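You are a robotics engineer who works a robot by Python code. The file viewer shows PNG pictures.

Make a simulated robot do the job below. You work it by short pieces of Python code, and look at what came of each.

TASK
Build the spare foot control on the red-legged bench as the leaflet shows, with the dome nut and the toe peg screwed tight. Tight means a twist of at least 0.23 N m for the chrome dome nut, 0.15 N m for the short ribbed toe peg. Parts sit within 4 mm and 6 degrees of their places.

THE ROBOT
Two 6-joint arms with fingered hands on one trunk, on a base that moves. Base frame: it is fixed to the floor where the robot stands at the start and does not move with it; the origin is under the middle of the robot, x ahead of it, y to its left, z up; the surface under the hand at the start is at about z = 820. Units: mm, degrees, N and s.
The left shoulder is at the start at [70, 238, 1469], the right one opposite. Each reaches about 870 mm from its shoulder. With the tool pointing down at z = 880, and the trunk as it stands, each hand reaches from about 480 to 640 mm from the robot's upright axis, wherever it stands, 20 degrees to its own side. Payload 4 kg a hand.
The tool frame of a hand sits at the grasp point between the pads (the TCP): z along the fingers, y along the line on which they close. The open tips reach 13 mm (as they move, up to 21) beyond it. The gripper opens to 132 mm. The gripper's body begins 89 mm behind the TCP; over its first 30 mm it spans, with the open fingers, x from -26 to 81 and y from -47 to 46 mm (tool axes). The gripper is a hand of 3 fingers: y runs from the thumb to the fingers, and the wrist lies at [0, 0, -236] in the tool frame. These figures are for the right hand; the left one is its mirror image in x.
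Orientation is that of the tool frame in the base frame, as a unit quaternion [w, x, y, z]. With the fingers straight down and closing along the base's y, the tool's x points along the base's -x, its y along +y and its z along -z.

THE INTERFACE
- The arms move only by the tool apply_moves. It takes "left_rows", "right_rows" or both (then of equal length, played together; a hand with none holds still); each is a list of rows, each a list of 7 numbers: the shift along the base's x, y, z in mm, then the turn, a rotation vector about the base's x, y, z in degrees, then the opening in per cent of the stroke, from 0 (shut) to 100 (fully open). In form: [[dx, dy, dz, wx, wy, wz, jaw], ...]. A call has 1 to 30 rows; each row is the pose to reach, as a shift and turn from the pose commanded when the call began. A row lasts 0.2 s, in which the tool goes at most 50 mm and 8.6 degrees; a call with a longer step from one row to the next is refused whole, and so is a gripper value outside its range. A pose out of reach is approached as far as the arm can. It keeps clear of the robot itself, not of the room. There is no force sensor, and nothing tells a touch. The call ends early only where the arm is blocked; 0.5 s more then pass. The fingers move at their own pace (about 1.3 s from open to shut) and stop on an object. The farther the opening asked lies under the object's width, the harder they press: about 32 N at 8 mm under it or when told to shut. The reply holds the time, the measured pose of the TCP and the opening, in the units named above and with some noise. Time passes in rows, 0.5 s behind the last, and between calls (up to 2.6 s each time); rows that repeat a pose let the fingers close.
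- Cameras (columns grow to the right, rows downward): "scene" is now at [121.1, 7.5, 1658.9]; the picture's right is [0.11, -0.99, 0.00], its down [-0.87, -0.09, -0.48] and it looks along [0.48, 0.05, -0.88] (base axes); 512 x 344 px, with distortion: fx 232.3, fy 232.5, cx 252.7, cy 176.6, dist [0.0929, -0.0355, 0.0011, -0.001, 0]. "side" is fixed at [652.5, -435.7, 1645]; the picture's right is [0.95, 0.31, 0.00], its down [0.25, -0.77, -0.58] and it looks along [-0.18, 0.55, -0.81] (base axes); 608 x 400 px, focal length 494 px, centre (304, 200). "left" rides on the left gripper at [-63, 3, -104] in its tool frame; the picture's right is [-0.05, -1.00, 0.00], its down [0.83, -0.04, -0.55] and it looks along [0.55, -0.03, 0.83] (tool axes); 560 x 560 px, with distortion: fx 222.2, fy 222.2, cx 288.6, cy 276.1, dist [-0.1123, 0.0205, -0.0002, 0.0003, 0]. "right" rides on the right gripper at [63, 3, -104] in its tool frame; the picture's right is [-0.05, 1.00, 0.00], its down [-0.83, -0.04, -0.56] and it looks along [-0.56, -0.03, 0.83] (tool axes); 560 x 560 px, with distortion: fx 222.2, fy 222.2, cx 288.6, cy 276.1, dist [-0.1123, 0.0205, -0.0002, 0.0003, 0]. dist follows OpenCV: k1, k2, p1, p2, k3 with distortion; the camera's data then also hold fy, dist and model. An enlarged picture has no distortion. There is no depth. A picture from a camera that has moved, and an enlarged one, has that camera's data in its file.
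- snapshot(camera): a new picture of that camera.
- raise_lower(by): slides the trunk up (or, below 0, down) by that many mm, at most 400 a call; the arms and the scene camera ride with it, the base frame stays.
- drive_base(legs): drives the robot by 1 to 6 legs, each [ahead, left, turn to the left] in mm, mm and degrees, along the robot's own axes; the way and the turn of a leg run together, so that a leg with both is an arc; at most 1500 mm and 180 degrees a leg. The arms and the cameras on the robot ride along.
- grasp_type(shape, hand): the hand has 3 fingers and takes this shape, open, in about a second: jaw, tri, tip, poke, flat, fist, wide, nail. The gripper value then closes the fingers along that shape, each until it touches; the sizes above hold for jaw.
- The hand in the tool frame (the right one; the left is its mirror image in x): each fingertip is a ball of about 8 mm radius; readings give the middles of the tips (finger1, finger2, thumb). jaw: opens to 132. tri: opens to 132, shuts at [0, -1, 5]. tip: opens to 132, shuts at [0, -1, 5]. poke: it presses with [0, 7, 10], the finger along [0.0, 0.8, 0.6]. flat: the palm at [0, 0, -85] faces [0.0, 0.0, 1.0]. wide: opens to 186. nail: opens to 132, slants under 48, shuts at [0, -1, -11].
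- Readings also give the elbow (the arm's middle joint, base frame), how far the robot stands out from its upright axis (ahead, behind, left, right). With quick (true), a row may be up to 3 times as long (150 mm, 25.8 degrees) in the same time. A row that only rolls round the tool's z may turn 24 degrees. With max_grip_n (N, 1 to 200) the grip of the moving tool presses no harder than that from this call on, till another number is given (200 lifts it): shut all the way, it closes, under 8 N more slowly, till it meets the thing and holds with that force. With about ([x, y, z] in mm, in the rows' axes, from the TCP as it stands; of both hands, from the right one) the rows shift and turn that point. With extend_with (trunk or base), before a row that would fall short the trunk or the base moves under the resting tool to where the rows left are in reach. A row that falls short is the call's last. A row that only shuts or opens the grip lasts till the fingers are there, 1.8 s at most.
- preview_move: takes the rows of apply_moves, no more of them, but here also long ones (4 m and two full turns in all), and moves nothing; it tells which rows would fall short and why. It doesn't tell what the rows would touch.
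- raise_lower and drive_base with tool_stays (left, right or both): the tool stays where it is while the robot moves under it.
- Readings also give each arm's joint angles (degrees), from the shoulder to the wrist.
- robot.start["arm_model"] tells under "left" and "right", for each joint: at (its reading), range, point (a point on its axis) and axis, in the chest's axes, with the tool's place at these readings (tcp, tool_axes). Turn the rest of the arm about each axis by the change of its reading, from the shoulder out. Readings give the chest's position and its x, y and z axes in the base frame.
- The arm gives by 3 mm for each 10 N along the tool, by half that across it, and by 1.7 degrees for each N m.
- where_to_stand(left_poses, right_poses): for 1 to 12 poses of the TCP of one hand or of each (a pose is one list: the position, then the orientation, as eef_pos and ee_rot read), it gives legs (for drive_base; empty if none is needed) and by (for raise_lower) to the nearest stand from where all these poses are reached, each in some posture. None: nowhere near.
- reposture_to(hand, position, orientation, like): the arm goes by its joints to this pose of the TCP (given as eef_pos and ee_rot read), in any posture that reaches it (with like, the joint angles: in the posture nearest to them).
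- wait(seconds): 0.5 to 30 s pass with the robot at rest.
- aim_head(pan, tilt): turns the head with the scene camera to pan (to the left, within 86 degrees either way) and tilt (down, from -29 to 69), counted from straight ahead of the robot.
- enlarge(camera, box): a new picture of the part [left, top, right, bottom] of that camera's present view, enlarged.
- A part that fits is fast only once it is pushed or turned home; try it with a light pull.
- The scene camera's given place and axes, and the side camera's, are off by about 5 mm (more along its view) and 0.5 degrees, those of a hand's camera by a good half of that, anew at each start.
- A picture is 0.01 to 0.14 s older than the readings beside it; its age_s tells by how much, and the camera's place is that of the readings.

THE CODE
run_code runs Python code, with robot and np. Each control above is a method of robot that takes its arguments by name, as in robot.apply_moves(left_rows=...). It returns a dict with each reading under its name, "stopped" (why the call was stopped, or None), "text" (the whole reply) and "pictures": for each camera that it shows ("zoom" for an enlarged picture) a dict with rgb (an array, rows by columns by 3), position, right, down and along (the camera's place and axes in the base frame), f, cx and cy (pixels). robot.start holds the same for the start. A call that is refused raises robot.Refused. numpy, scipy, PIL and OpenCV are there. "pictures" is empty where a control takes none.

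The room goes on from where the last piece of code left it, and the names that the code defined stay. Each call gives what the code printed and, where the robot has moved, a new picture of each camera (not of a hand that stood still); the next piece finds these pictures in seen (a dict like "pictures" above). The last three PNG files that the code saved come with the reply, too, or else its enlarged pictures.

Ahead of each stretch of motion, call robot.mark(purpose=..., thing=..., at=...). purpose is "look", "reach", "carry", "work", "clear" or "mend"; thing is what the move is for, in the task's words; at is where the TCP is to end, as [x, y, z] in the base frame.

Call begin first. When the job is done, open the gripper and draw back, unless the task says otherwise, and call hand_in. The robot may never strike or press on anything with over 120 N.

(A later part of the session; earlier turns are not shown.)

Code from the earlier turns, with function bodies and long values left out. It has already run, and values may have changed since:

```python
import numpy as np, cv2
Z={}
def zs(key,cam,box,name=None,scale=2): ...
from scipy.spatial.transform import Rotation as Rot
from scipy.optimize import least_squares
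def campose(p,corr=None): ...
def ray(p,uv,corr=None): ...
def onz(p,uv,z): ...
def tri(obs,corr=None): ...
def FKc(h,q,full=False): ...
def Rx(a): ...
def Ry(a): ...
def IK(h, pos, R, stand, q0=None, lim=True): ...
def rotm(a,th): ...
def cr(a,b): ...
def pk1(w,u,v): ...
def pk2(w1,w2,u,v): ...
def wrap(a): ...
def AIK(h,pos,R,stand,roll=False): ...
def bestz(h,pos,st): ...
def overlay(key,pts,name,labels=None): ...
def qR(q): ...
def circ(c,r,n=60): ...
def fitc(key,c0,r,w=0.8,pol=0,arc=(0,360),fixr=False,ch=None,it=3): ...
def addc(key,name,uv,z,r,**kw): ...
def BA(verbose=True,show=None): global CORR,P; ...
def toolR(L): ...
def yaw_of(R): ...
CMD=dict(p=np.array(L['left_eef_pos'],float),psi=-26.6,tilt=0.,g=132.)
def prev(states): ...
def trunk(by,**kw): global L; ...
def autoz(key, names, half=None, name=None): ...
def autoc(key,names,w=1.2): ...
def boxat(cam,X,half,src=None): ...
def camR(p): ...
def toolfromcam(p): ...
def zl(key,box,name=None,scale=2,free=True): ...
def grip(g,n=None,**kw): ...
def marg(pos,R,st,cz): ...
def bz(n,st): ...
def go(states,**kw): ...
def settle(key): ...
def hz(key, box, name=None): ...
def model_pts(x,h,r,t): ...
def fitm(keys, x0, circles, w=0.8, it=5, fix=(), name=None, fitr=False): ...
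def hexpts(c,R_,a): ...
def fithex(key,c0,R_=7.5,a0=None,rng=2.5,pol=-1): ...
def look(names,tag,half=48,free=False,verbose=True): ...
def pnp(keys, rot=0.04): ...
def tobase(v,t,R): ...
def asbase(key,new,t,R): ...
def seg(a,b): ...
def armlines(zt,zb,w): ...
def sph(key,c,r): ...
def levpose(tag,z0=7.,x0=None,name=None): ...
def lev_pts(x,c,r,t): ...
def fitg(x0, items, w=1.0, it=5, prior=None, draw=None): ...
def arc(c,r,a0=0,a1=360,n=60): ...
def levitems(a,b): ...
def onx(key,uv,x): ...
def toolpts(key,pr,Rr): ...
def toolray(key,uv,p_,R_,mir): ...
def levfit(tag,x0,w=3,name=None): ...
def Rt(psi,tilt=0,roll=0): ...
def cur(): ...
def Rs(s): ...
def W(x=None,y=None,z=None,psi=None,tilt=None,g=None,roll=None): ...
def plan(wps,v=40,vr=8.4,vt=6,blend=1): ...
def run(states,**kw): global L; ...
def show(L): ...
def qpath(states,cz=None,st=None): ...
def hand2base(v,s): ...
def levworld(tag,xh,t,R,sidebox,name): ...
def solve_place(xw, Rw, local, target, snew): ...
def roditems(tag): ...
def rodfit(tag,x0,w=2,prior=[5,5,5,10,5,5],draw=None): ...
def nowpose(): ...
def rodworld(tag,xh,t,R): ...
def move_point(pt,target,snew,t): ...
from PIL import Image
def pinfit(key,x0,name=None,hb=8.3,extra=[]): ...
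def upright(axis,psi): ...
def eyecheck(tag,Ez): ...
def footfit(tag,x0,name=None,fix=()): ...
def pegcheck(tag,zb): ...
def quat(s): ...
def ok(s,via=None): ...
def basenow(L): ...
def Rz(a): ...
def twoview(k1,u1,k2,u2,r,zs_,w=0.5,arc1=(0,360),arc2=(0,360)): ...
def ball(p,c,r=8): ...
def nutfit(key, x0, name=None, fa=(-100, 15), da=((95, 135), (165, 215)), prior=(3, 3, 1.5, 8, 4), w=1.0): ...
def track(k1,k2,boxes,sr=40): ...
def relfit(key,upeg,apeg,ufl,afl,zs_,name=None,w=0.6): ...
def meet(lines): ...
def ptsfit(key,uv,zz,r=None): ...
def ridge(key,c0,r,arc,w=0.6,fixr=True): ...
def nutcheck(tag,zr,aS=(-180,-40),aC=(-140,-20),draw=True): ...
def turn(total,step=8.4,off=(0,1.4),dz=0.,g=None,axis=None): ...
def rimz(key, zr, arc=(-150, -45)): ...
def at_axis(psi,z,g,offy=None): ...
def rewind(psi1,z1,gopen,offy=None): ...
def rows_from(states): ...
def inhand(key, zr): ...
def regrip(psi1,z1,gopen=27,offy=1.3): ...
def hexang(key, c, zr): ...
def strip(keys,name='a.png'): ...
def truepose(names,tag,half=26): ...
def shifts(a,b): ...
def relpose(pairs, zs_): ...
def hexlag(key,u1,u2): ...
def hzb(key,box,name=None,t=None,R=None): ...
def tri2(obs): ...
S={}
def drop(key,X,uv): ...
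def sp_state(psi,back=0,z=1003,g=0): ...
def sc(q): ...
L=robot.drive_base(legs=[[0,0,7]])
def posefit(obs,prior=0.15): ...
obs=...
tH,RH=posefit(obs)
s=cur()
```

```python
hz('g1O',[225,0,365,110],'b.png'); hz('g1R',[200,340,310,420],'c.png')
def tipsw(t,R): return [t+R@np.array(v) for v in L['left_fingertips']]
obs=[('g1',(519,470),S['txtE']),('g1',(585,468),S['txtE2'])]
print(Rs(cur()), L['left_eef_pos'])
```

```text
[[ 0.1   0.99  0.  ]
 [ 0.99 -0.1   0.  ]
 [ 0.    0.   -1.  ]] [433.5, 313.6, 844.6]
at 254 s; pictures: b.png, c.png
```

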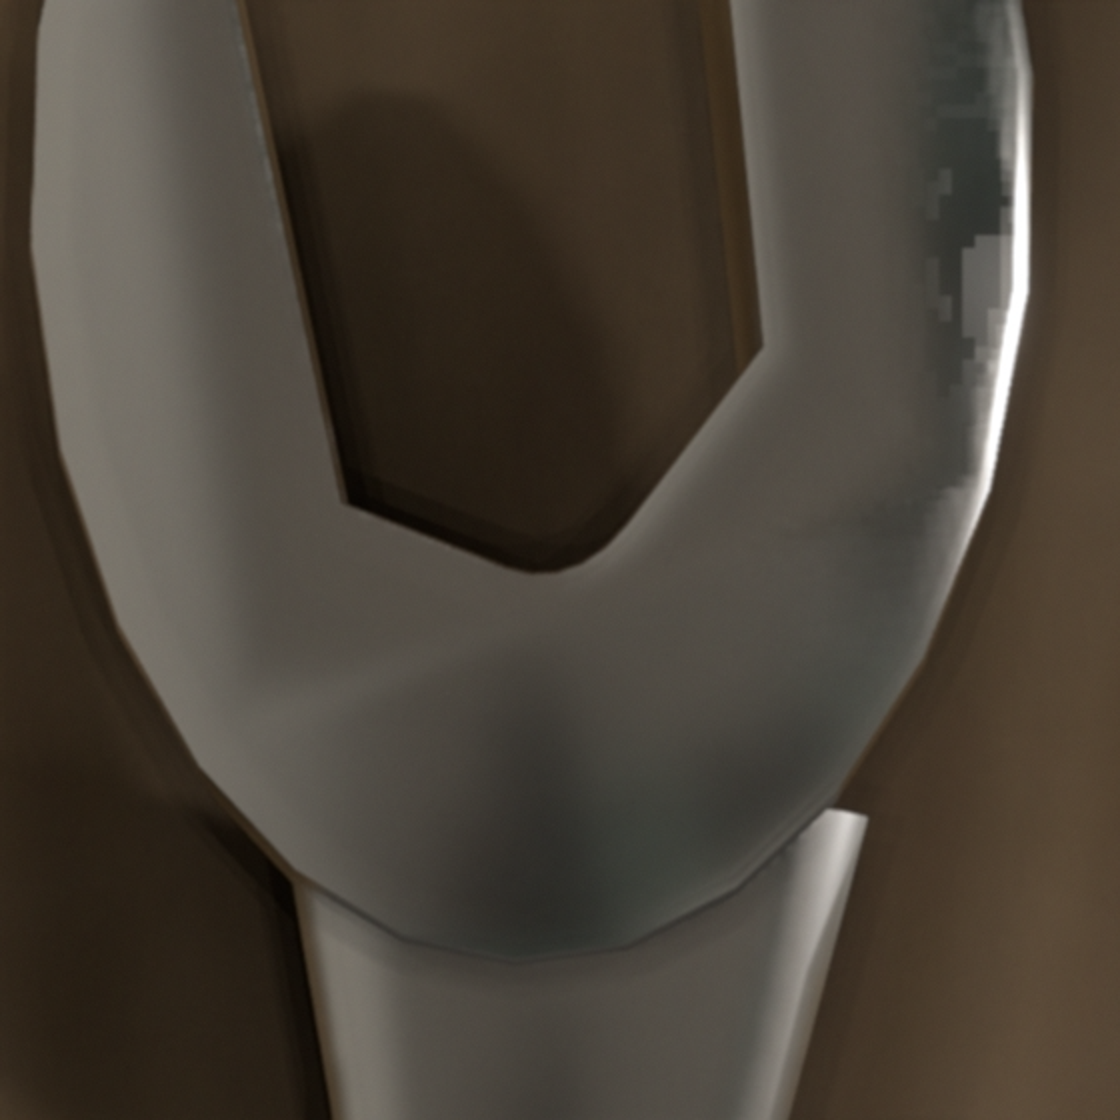

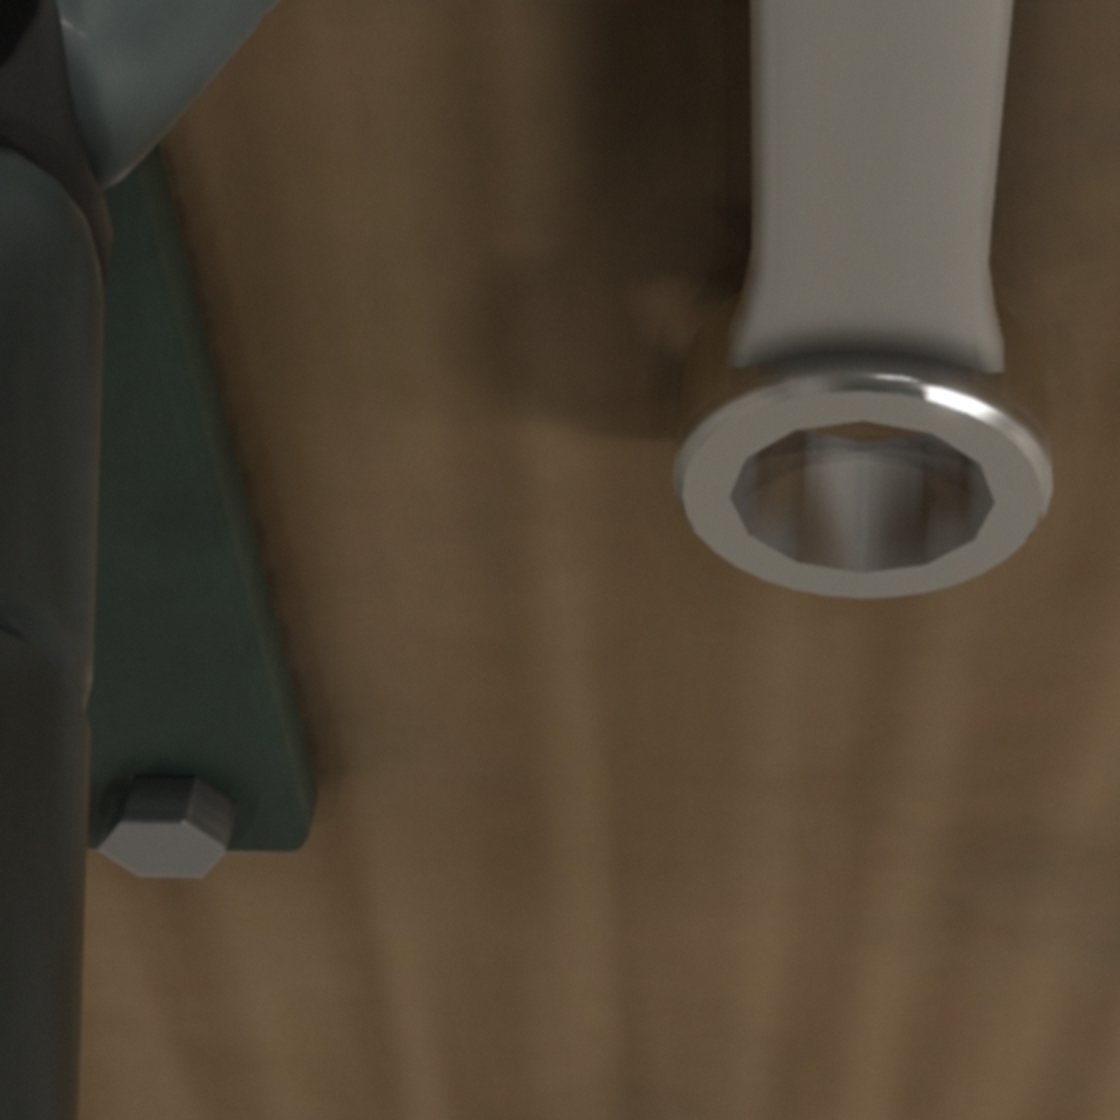

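```python
obs=[('g1O',(346,503),S['inF']),('g1O',(763,347),S['inN']),('g1',(519,470),S['txtE']),('g1',(585,468),S['txtE2']),('g1R',(862,499),S['ring']),('g1R',(163,849),P['bNL'])]
tG,RG=posefit(obs); print(tG)
T_=tipsw(tG,RG); print(np.round(T_,1))
asbase('g1','g1w',tG,RG)
def sil(key,c,r):
    C,_=campose(Z[key]); d=c-C; d/=np.linalg.norm(d); u=np.cross(d,[0,0,1.]); u/=np.linalg.norm(u); v=np.cross(d,u); t=np.linspace(0,2*np.pi,50)
    return c+r*(np.outer(np.cos(t),u)+np.outer(np.sin(t),v))
overlay('g1w',[sil('g1w',c,8.2) for c in T_]+T_,'a.png'); overlay('g1s',[sil('g1s',c,8.2) for c in T_]+T_+[S['txtE'],S['inF'],S['inN'],S['tipF'],S['tipN']],'b.png')
```

```text
shift [ 1.22  0.19 -0.92] rot [ 0.1  -0.22  0.02] res [0.22 0.48 0.56 0.24 1.13 0.87]
[434.92 311.69 841.98]
[[448.7 297.8 837.6]
 [451.  322.3 837. ]
 [419.5 314.1 839. ]]
at 254 s; pictures: a.png, b.png
```

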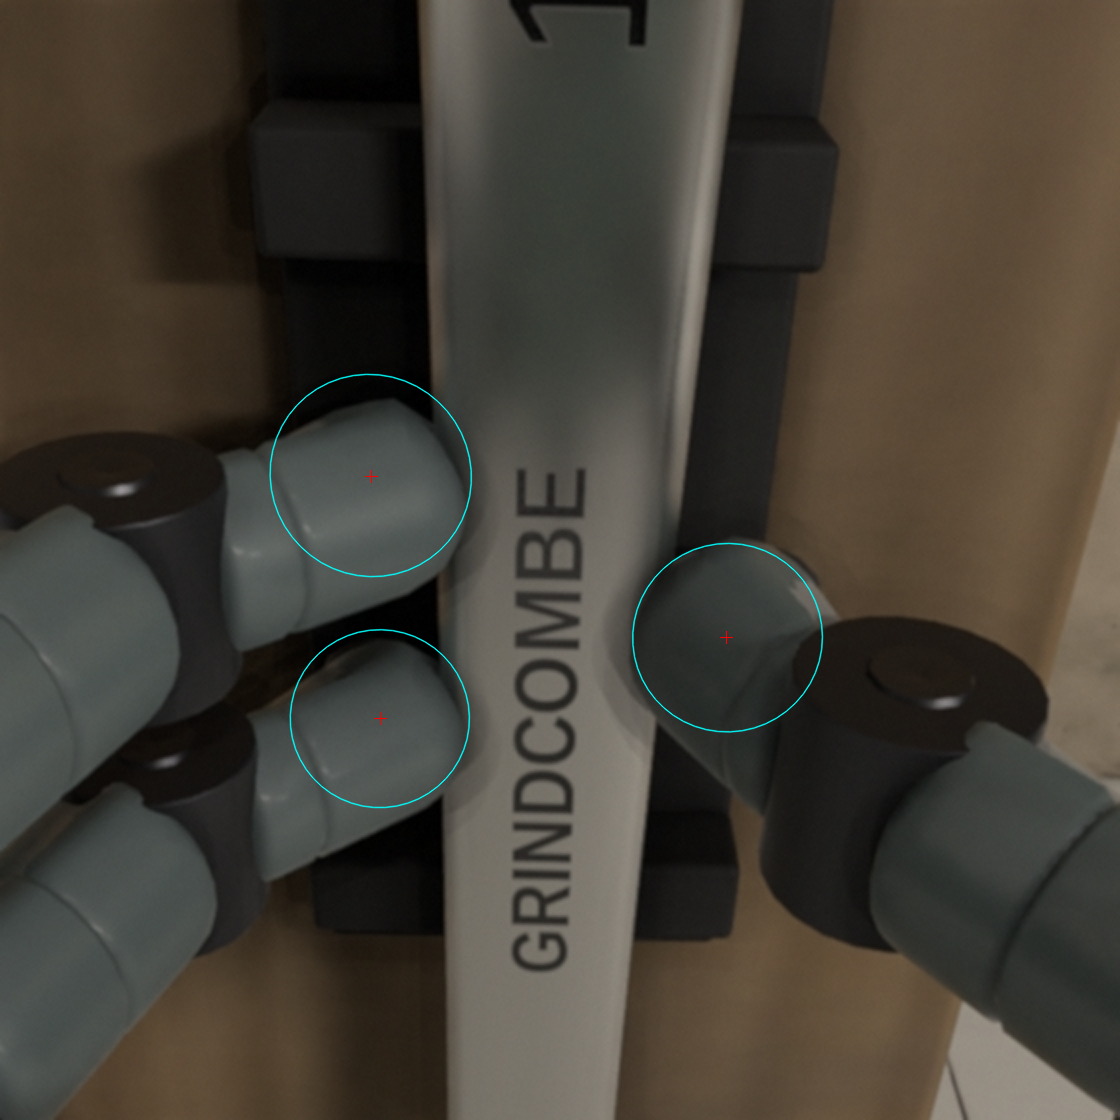

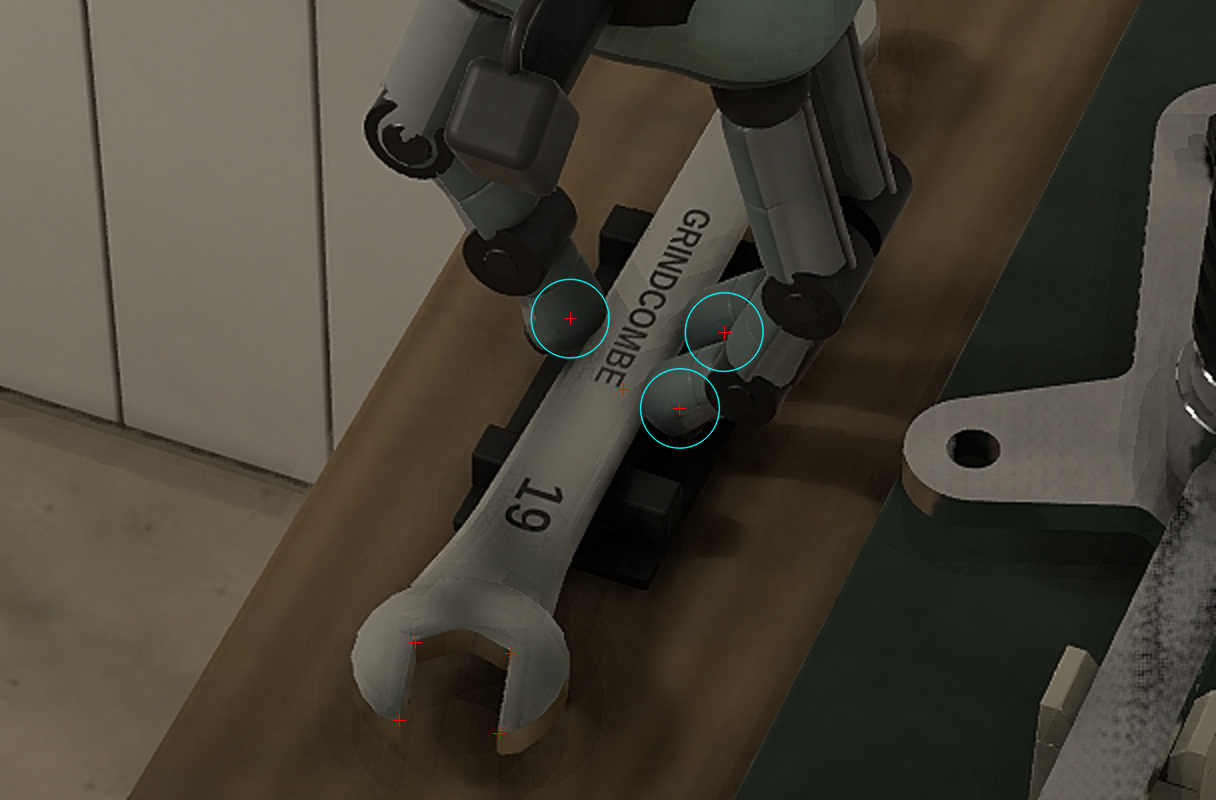

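```python
robot.mark(purpose='carry',thing='spanner',at=[445,296,1001])
go(plan([W(z=848),W(z=864)],v=[4,8],blend=0.5))
hz('g2',[215,170,365,340]); hz('g2O',[225,0,365,110]); hz('g2R',[200,340,310,420])
im=np.vstack([np.hstack([Z[k]['rgb'] for k in ks]) for ks in (('g1O','g1','g1R'),('g2O','g2','g2R'))]); Image.fromarray(im).save('a.png')
zs('g2s','side',[280,90,350,165],'b.png')
```

```text
t 255.8 stop None cmd [433.7 311.5 864. ] psi -96.0 d [ 1.7  1.6 -0.8] roterr [-0.01 -0.16 -0.  ] w 11.2
  tips [[-12.6, 9.6, 3.1], [11.9, 9.0, 3.8], [-0.2, -12.3, 3.4]] q [3.3, 41.6, 0.0, 51.8, 46.7, -65.2, -15.5] chest z 1487.5
at 256 s; pictures: scene, left, side, a.png, b.png
```

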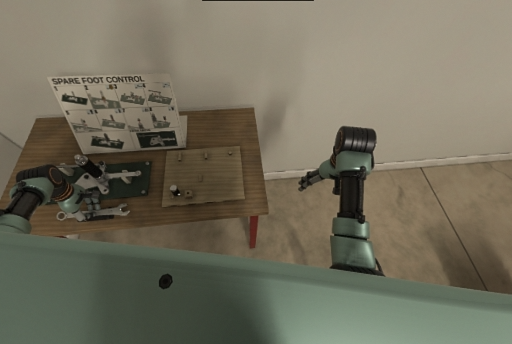

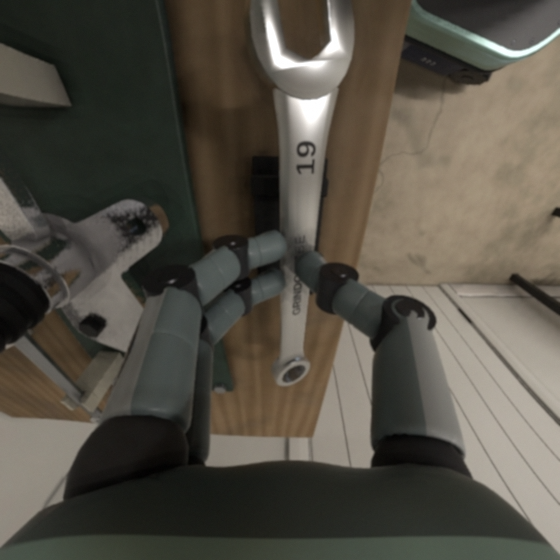

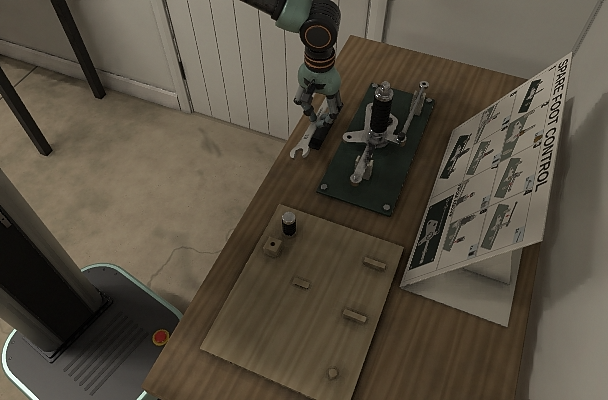

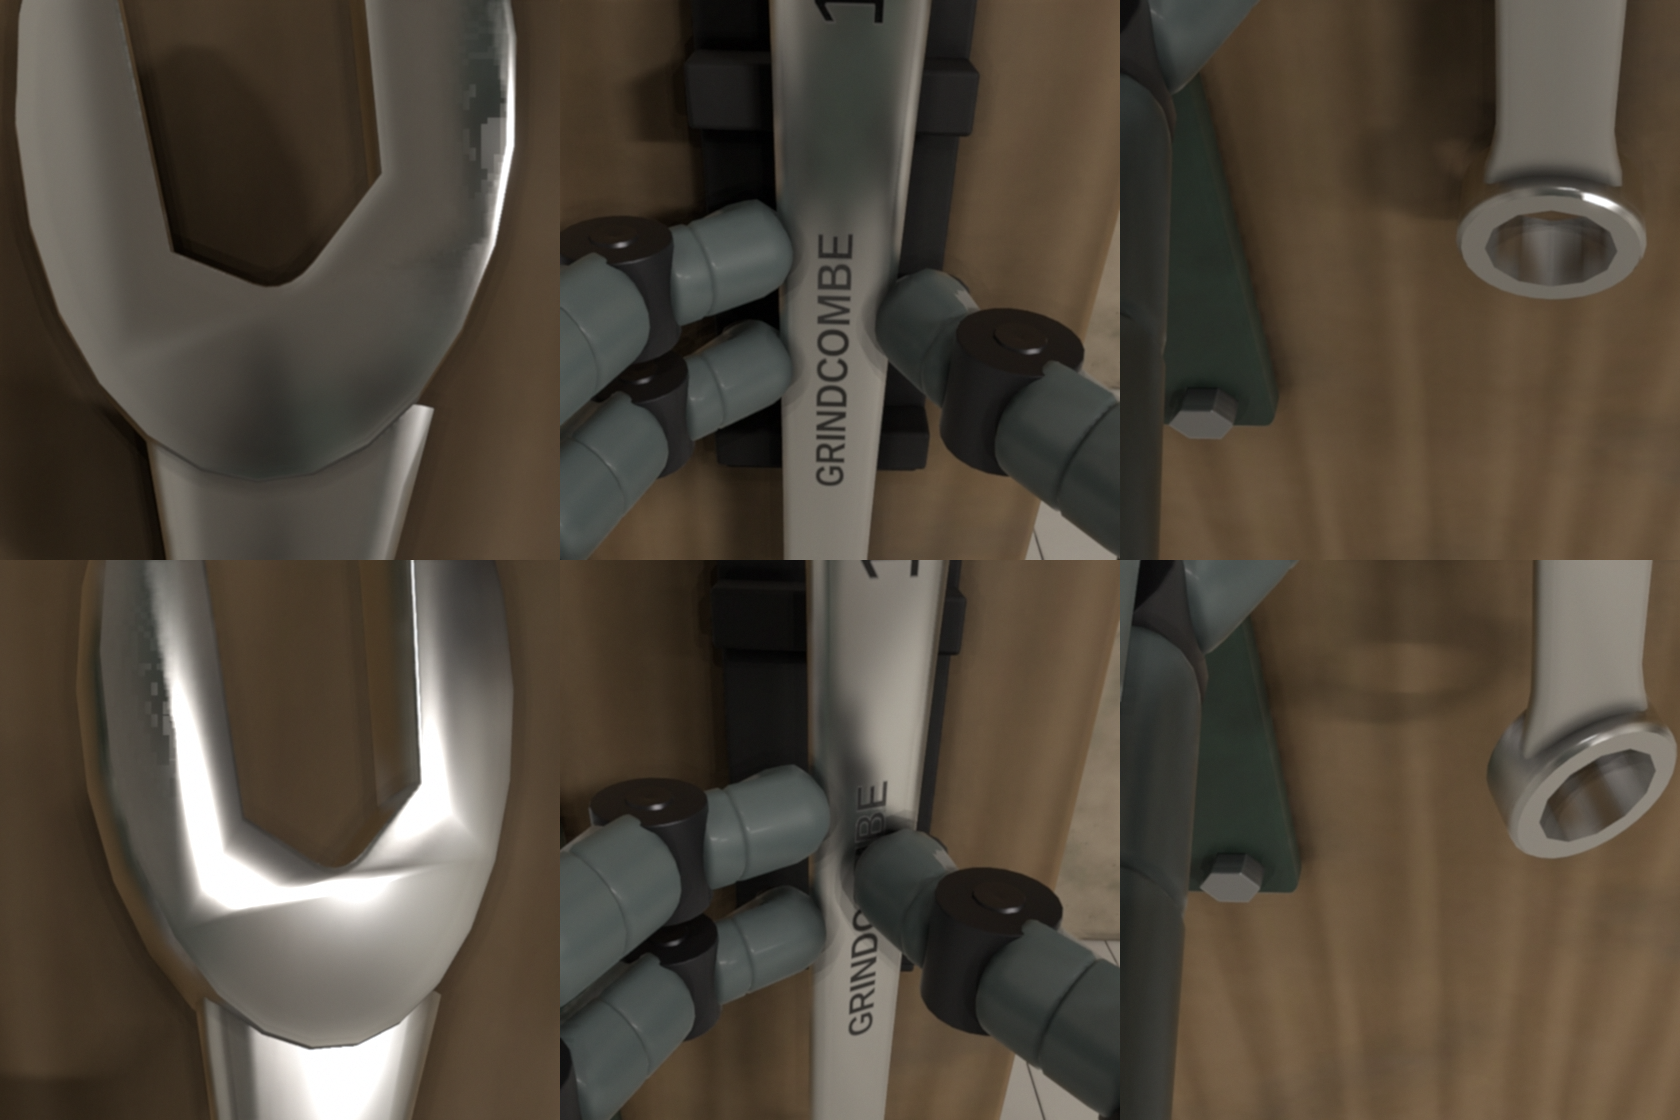

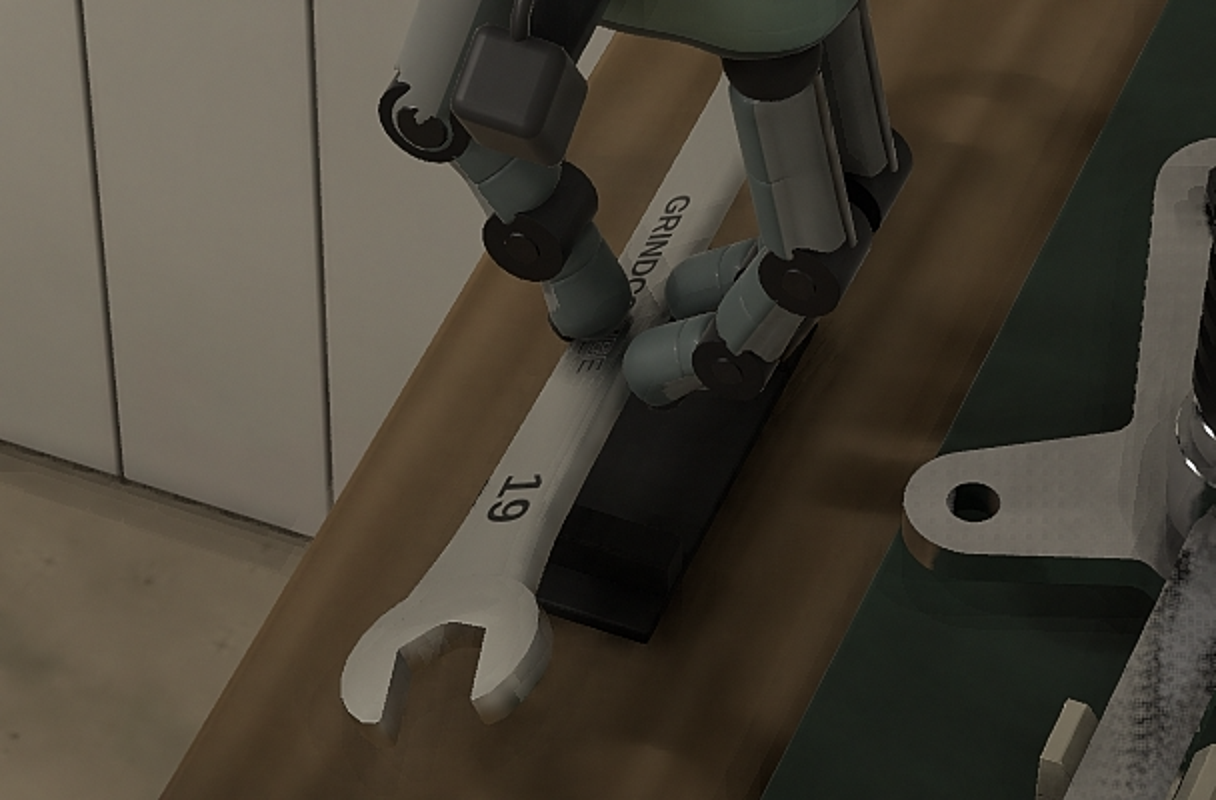

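```python
robot.mark(purpose='mend',thing='spanner',at=[435,311,846])
go(np.vstack([plan([W(435.5,311.3,854),W(z=850)],v=[8,3],blend=0.3)]))
s=cur(); s[2]=848; s[5]=14; s2=s.copy(); s2[2]=846; s2[5]=22; s3=s2.copy(); s3[5]=30
run([s,s2,s3,s3])
hz('g3',[215,170,365,340]); hz('g3O',[225,0,365,110]); hz('g3R',[200,340,310,420])
im=np.vstack([np.hstack([Z[k]['rgb'] for k in ks]) for ks in (('g1O','g1','g1R'),('g3O','g3','g3R'))]); Image.fromarray(im).save('a.png')
zs('g3s','side',[280,95,350,170],'b.png')
import linecache
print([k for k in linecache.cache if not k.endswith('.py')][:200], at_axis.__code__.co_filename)
```

```text
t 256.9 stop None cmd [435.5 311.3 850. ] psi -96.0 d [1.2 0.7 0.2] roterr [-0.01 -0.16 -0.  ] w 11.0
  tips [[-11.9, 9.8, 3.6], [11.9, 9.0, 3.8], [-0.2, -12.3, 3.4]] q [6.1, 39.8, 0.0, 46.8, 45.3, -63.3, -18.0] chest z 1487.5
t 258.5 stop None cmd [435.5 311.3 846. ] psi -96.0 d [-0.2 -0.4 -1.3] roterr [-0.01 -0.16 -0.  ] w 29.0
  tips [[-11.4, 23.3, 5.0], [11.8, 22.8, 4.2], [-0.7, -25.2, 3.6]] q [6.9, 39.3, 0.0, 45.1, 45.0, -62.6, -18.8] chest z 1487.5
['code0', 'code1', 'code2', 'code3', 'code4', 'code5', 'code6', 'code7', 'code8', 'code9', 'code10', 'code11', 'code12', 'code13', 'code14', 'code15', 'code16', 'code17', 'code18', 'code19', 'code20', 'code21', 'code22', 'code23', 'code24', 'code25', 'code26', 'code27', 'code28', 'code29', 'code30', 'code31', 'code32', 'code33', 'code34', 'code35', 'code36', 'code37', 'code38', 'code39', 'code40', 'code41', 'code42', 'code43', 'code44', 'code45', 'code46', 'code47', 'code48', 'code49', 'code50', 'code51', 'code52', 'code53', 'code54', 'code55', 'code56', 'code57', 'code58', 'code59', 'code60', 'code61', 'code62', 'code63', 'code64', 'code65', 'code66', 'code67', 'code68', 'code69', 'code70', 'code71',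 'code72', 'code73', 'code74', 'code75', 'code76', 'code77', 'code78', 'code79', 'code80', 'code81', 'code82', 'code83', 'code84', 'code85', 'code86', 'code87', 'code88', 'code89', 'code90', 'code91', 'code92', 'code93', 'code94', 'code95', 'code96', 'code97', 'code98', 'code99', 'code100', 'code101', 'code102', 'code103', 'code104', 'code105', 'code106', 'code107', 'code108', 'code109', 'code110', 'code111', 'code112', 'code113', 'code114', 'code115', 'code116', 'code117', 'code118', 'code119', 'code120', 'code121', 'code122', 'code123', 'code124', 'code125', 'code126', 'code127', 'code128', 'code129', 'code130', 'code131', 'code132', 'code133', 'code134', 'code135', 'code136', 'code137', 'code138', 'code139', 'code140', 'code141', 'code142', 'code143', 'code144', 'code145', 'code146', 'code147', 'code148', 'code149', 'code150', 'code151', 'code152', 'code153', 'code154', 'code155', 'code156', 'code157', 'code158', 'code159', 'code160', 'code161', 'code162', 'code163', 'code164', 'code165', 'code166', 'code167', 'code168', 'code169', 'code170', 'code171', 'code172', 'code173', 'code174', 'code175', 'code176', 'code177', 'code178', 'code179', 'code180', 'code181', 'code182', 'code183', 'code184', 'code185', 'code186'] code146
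at 259 s; pictures: scene, left, side, a.png, b.png
```

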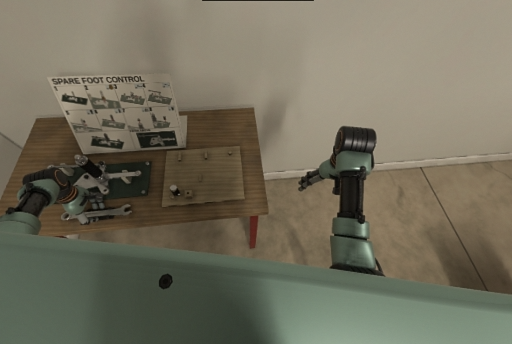

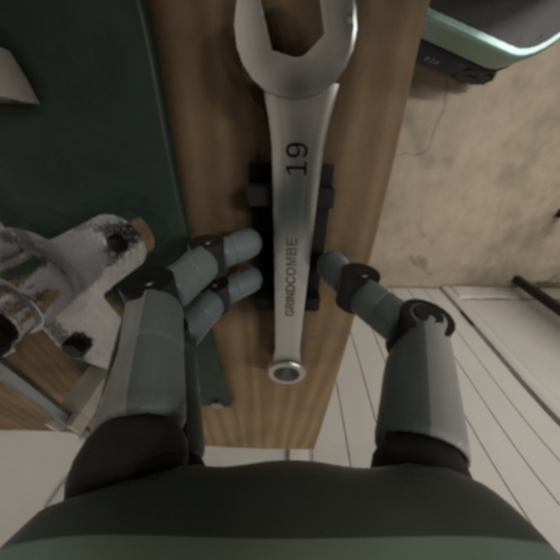

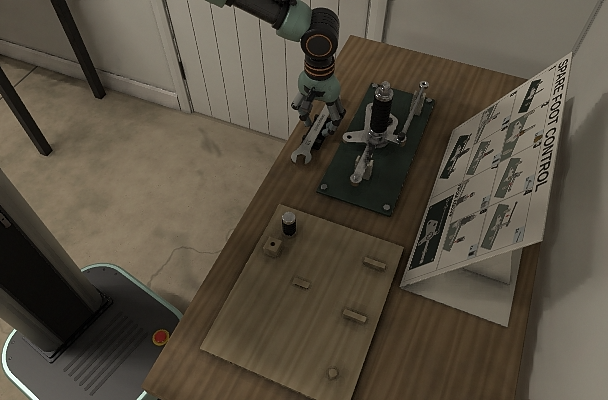

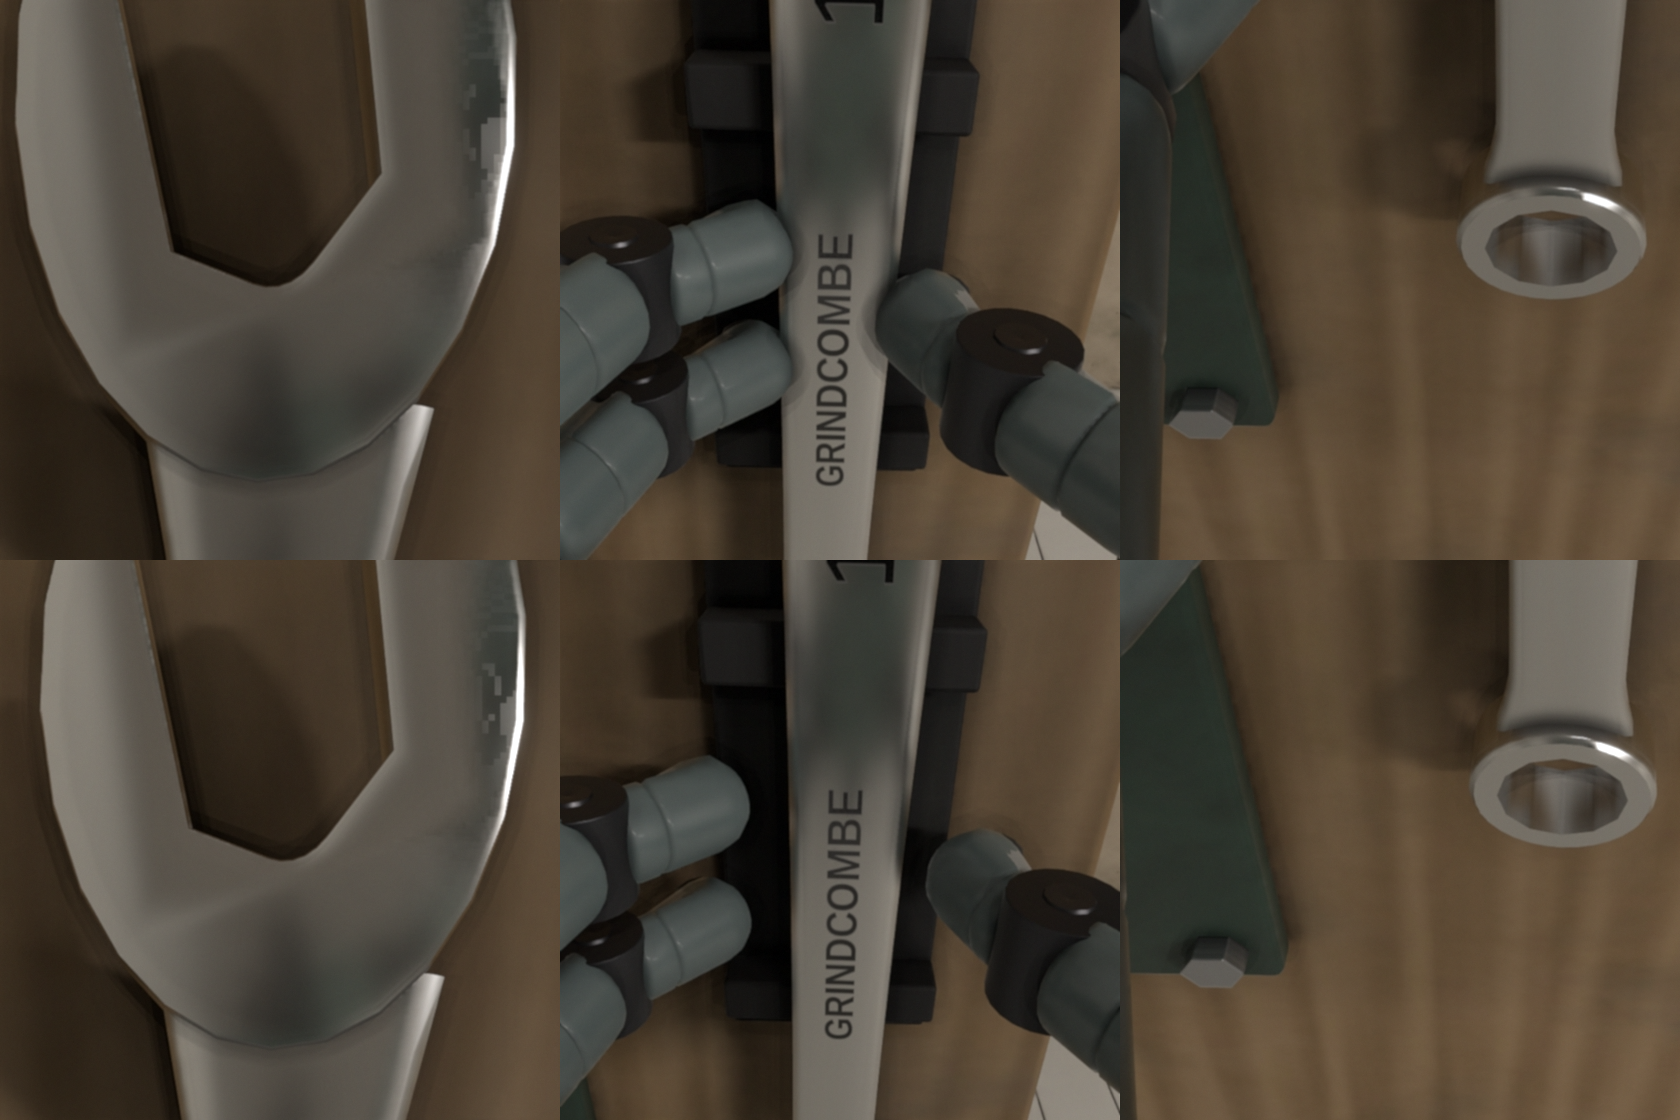

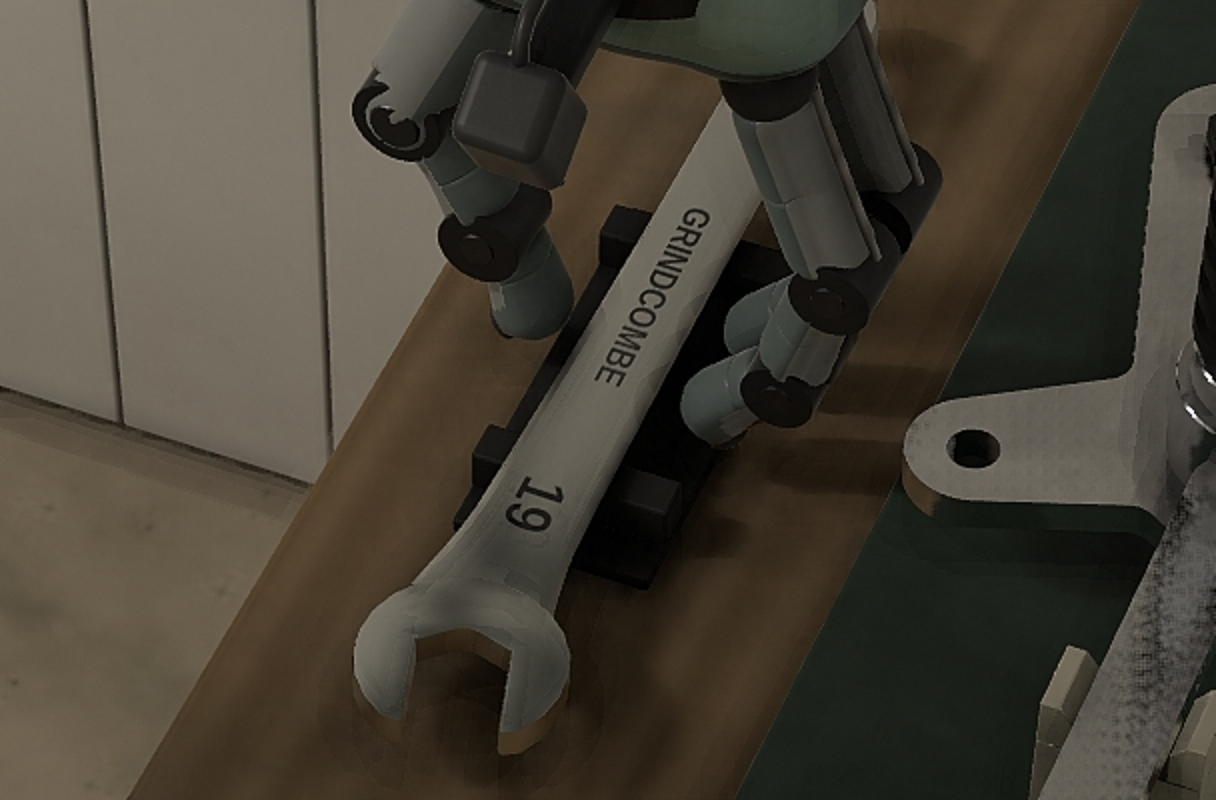

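```python
print('nail: thumb',onx('h24',(793,476),0.3),'near f',onx('h24',(397,275),12),'far f',onx('h24',(393,565),-11.7))
print('jaw(old): thumb',onx('h12',(714,215),0.5),'far f',onx('h12',(445,330),-11.8))
print('jaw gripped: thumb',onx('g1',(633,655),-0.3),'near',onx('g1',(465,505),12.2),'far',onx('g1',(463,735),-12.2))
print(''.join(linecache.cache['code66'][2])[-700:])
hz('g4a',[300,235,360,295],'a.png'); hz('g4b',[215,220,295,300],'b.png')
zs('g4s','side',[303,117,333,139],'c.png'); print(L['left_fingertips'])
```

```text
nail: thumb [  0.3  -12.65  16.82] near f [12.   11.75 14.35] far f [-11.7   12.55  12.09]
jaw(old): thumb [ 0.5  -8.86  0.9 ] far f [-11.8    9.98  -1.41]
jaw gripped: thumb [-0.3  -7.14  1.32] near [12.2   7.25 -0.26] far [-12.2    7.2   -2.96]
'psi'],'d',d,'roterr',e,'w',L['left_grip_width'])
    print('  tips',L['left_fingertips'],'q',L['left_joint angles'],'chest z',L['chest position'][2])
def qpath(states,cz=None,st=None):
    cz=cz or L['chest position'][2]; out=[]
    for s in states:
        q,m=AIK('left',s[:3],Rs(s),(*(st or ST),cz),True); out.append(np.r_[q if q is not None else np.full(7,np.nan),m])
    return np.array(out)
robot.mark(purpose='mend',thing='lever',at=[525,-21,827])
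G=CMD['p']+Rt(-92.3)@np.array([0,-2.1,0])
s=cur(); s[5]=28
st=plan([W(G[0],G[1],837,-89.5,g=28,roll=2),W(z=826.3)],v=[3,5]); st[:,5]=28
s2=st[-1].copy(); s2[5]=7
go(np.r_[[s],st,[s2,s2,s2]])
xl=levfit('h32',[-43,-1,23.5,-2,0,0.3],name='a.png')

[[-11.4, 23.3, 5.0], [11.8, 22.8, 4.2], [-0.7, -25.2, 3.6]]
at 259 s; pictures: a.png, b.png, c.png
```

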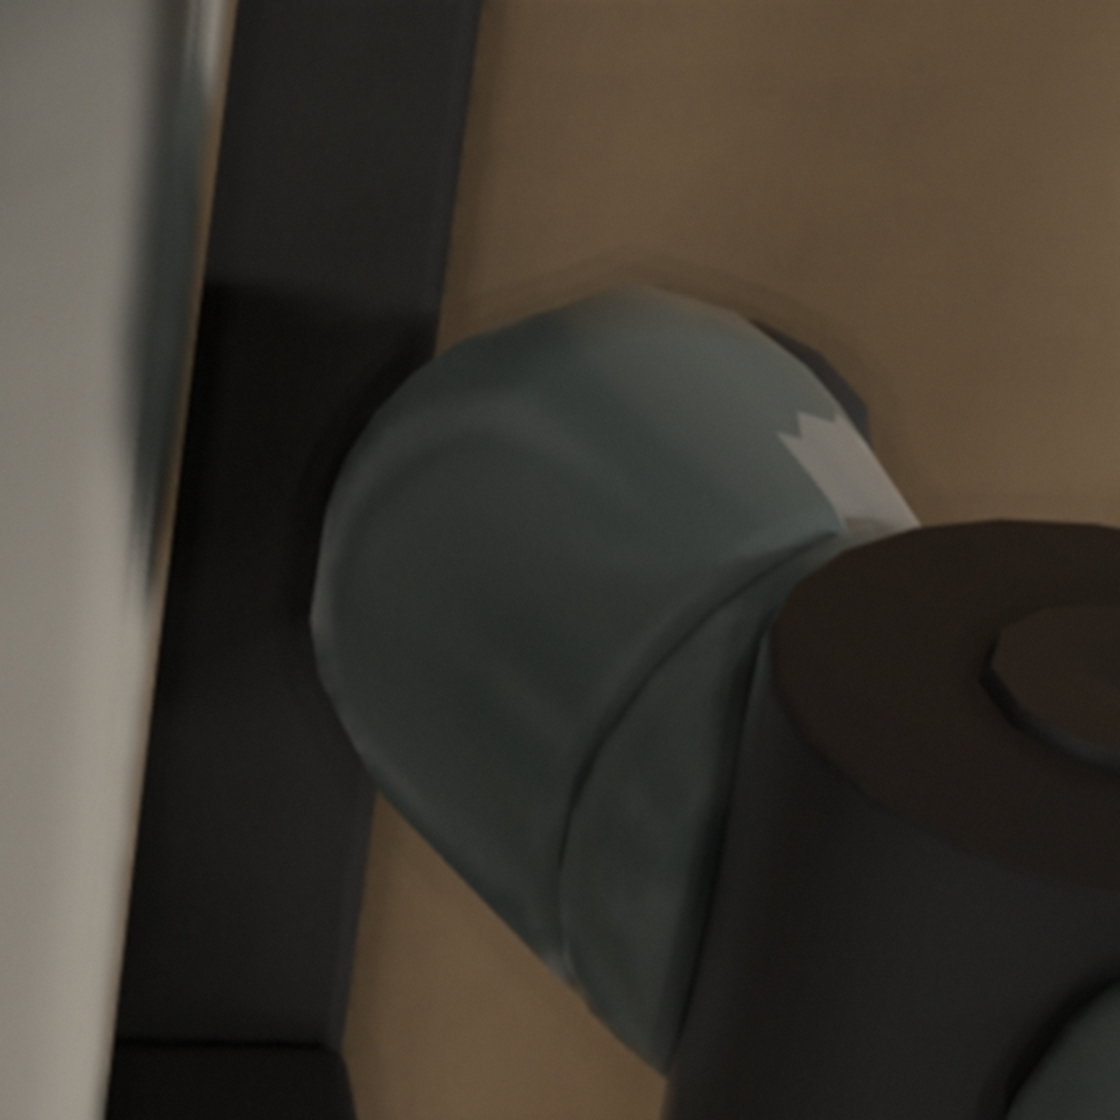

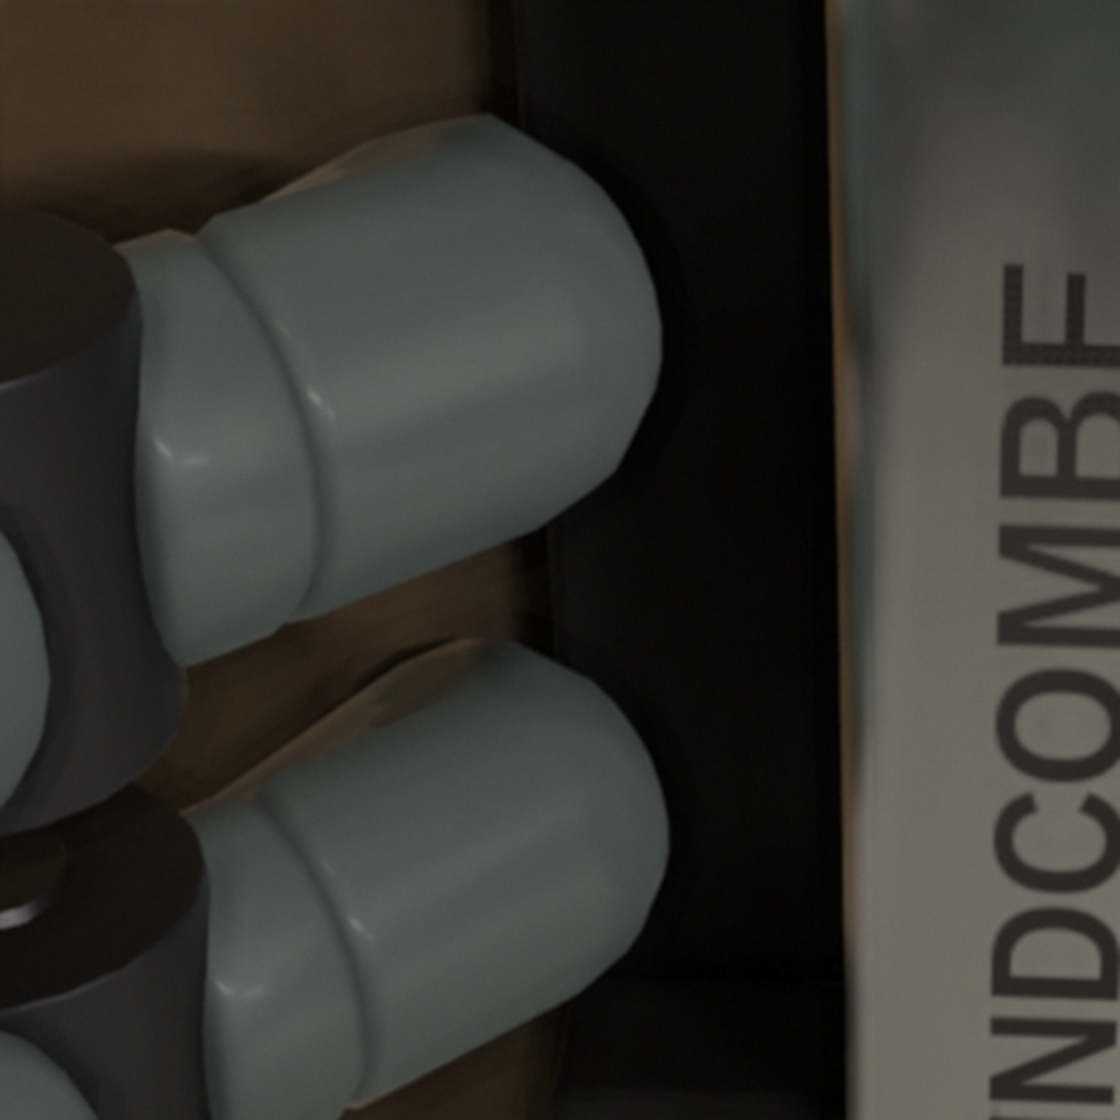

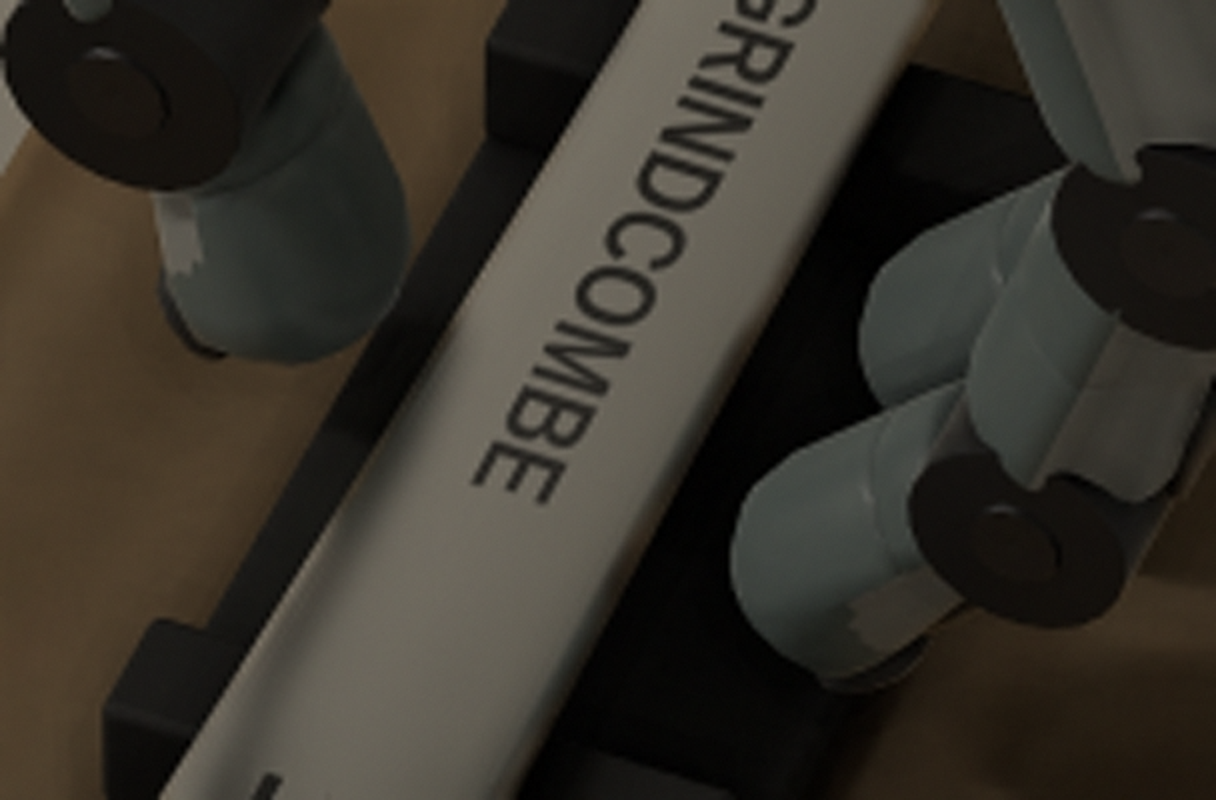

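```python
go(plan([W(434.2,311.4,841,roll=5),W(z=839.6)],v=[3,2],vt=3,blend=0.3))
hz('g5',[215,170,365,340]); hz('g5O',[225,0,365,110]); hz('g5R',[190,335,310,425])
im=np.hstack([Z[k]['rgb'] for k in ('g5O','g5','g5R')]); Image.fromarray(im).save('a.png')
```

```text
t 259.5 stop None cmd [434.2 311.4 839.6] psi -96.0 d [1.1 1.4 0. ] roterr [ 0.09 -0.04  0.24] w 29.0
  tips [[-11.4, 23.3, 5.0], [11.8, 22.8, 4.2], [0.2, -25.0, 4.1]] q [1.9, 40.0, 0.0, 49.1, 48.5, -56.7, -18.0] chest z 1487.5
at 260 s; pictures: scene, left, side, a.png
```

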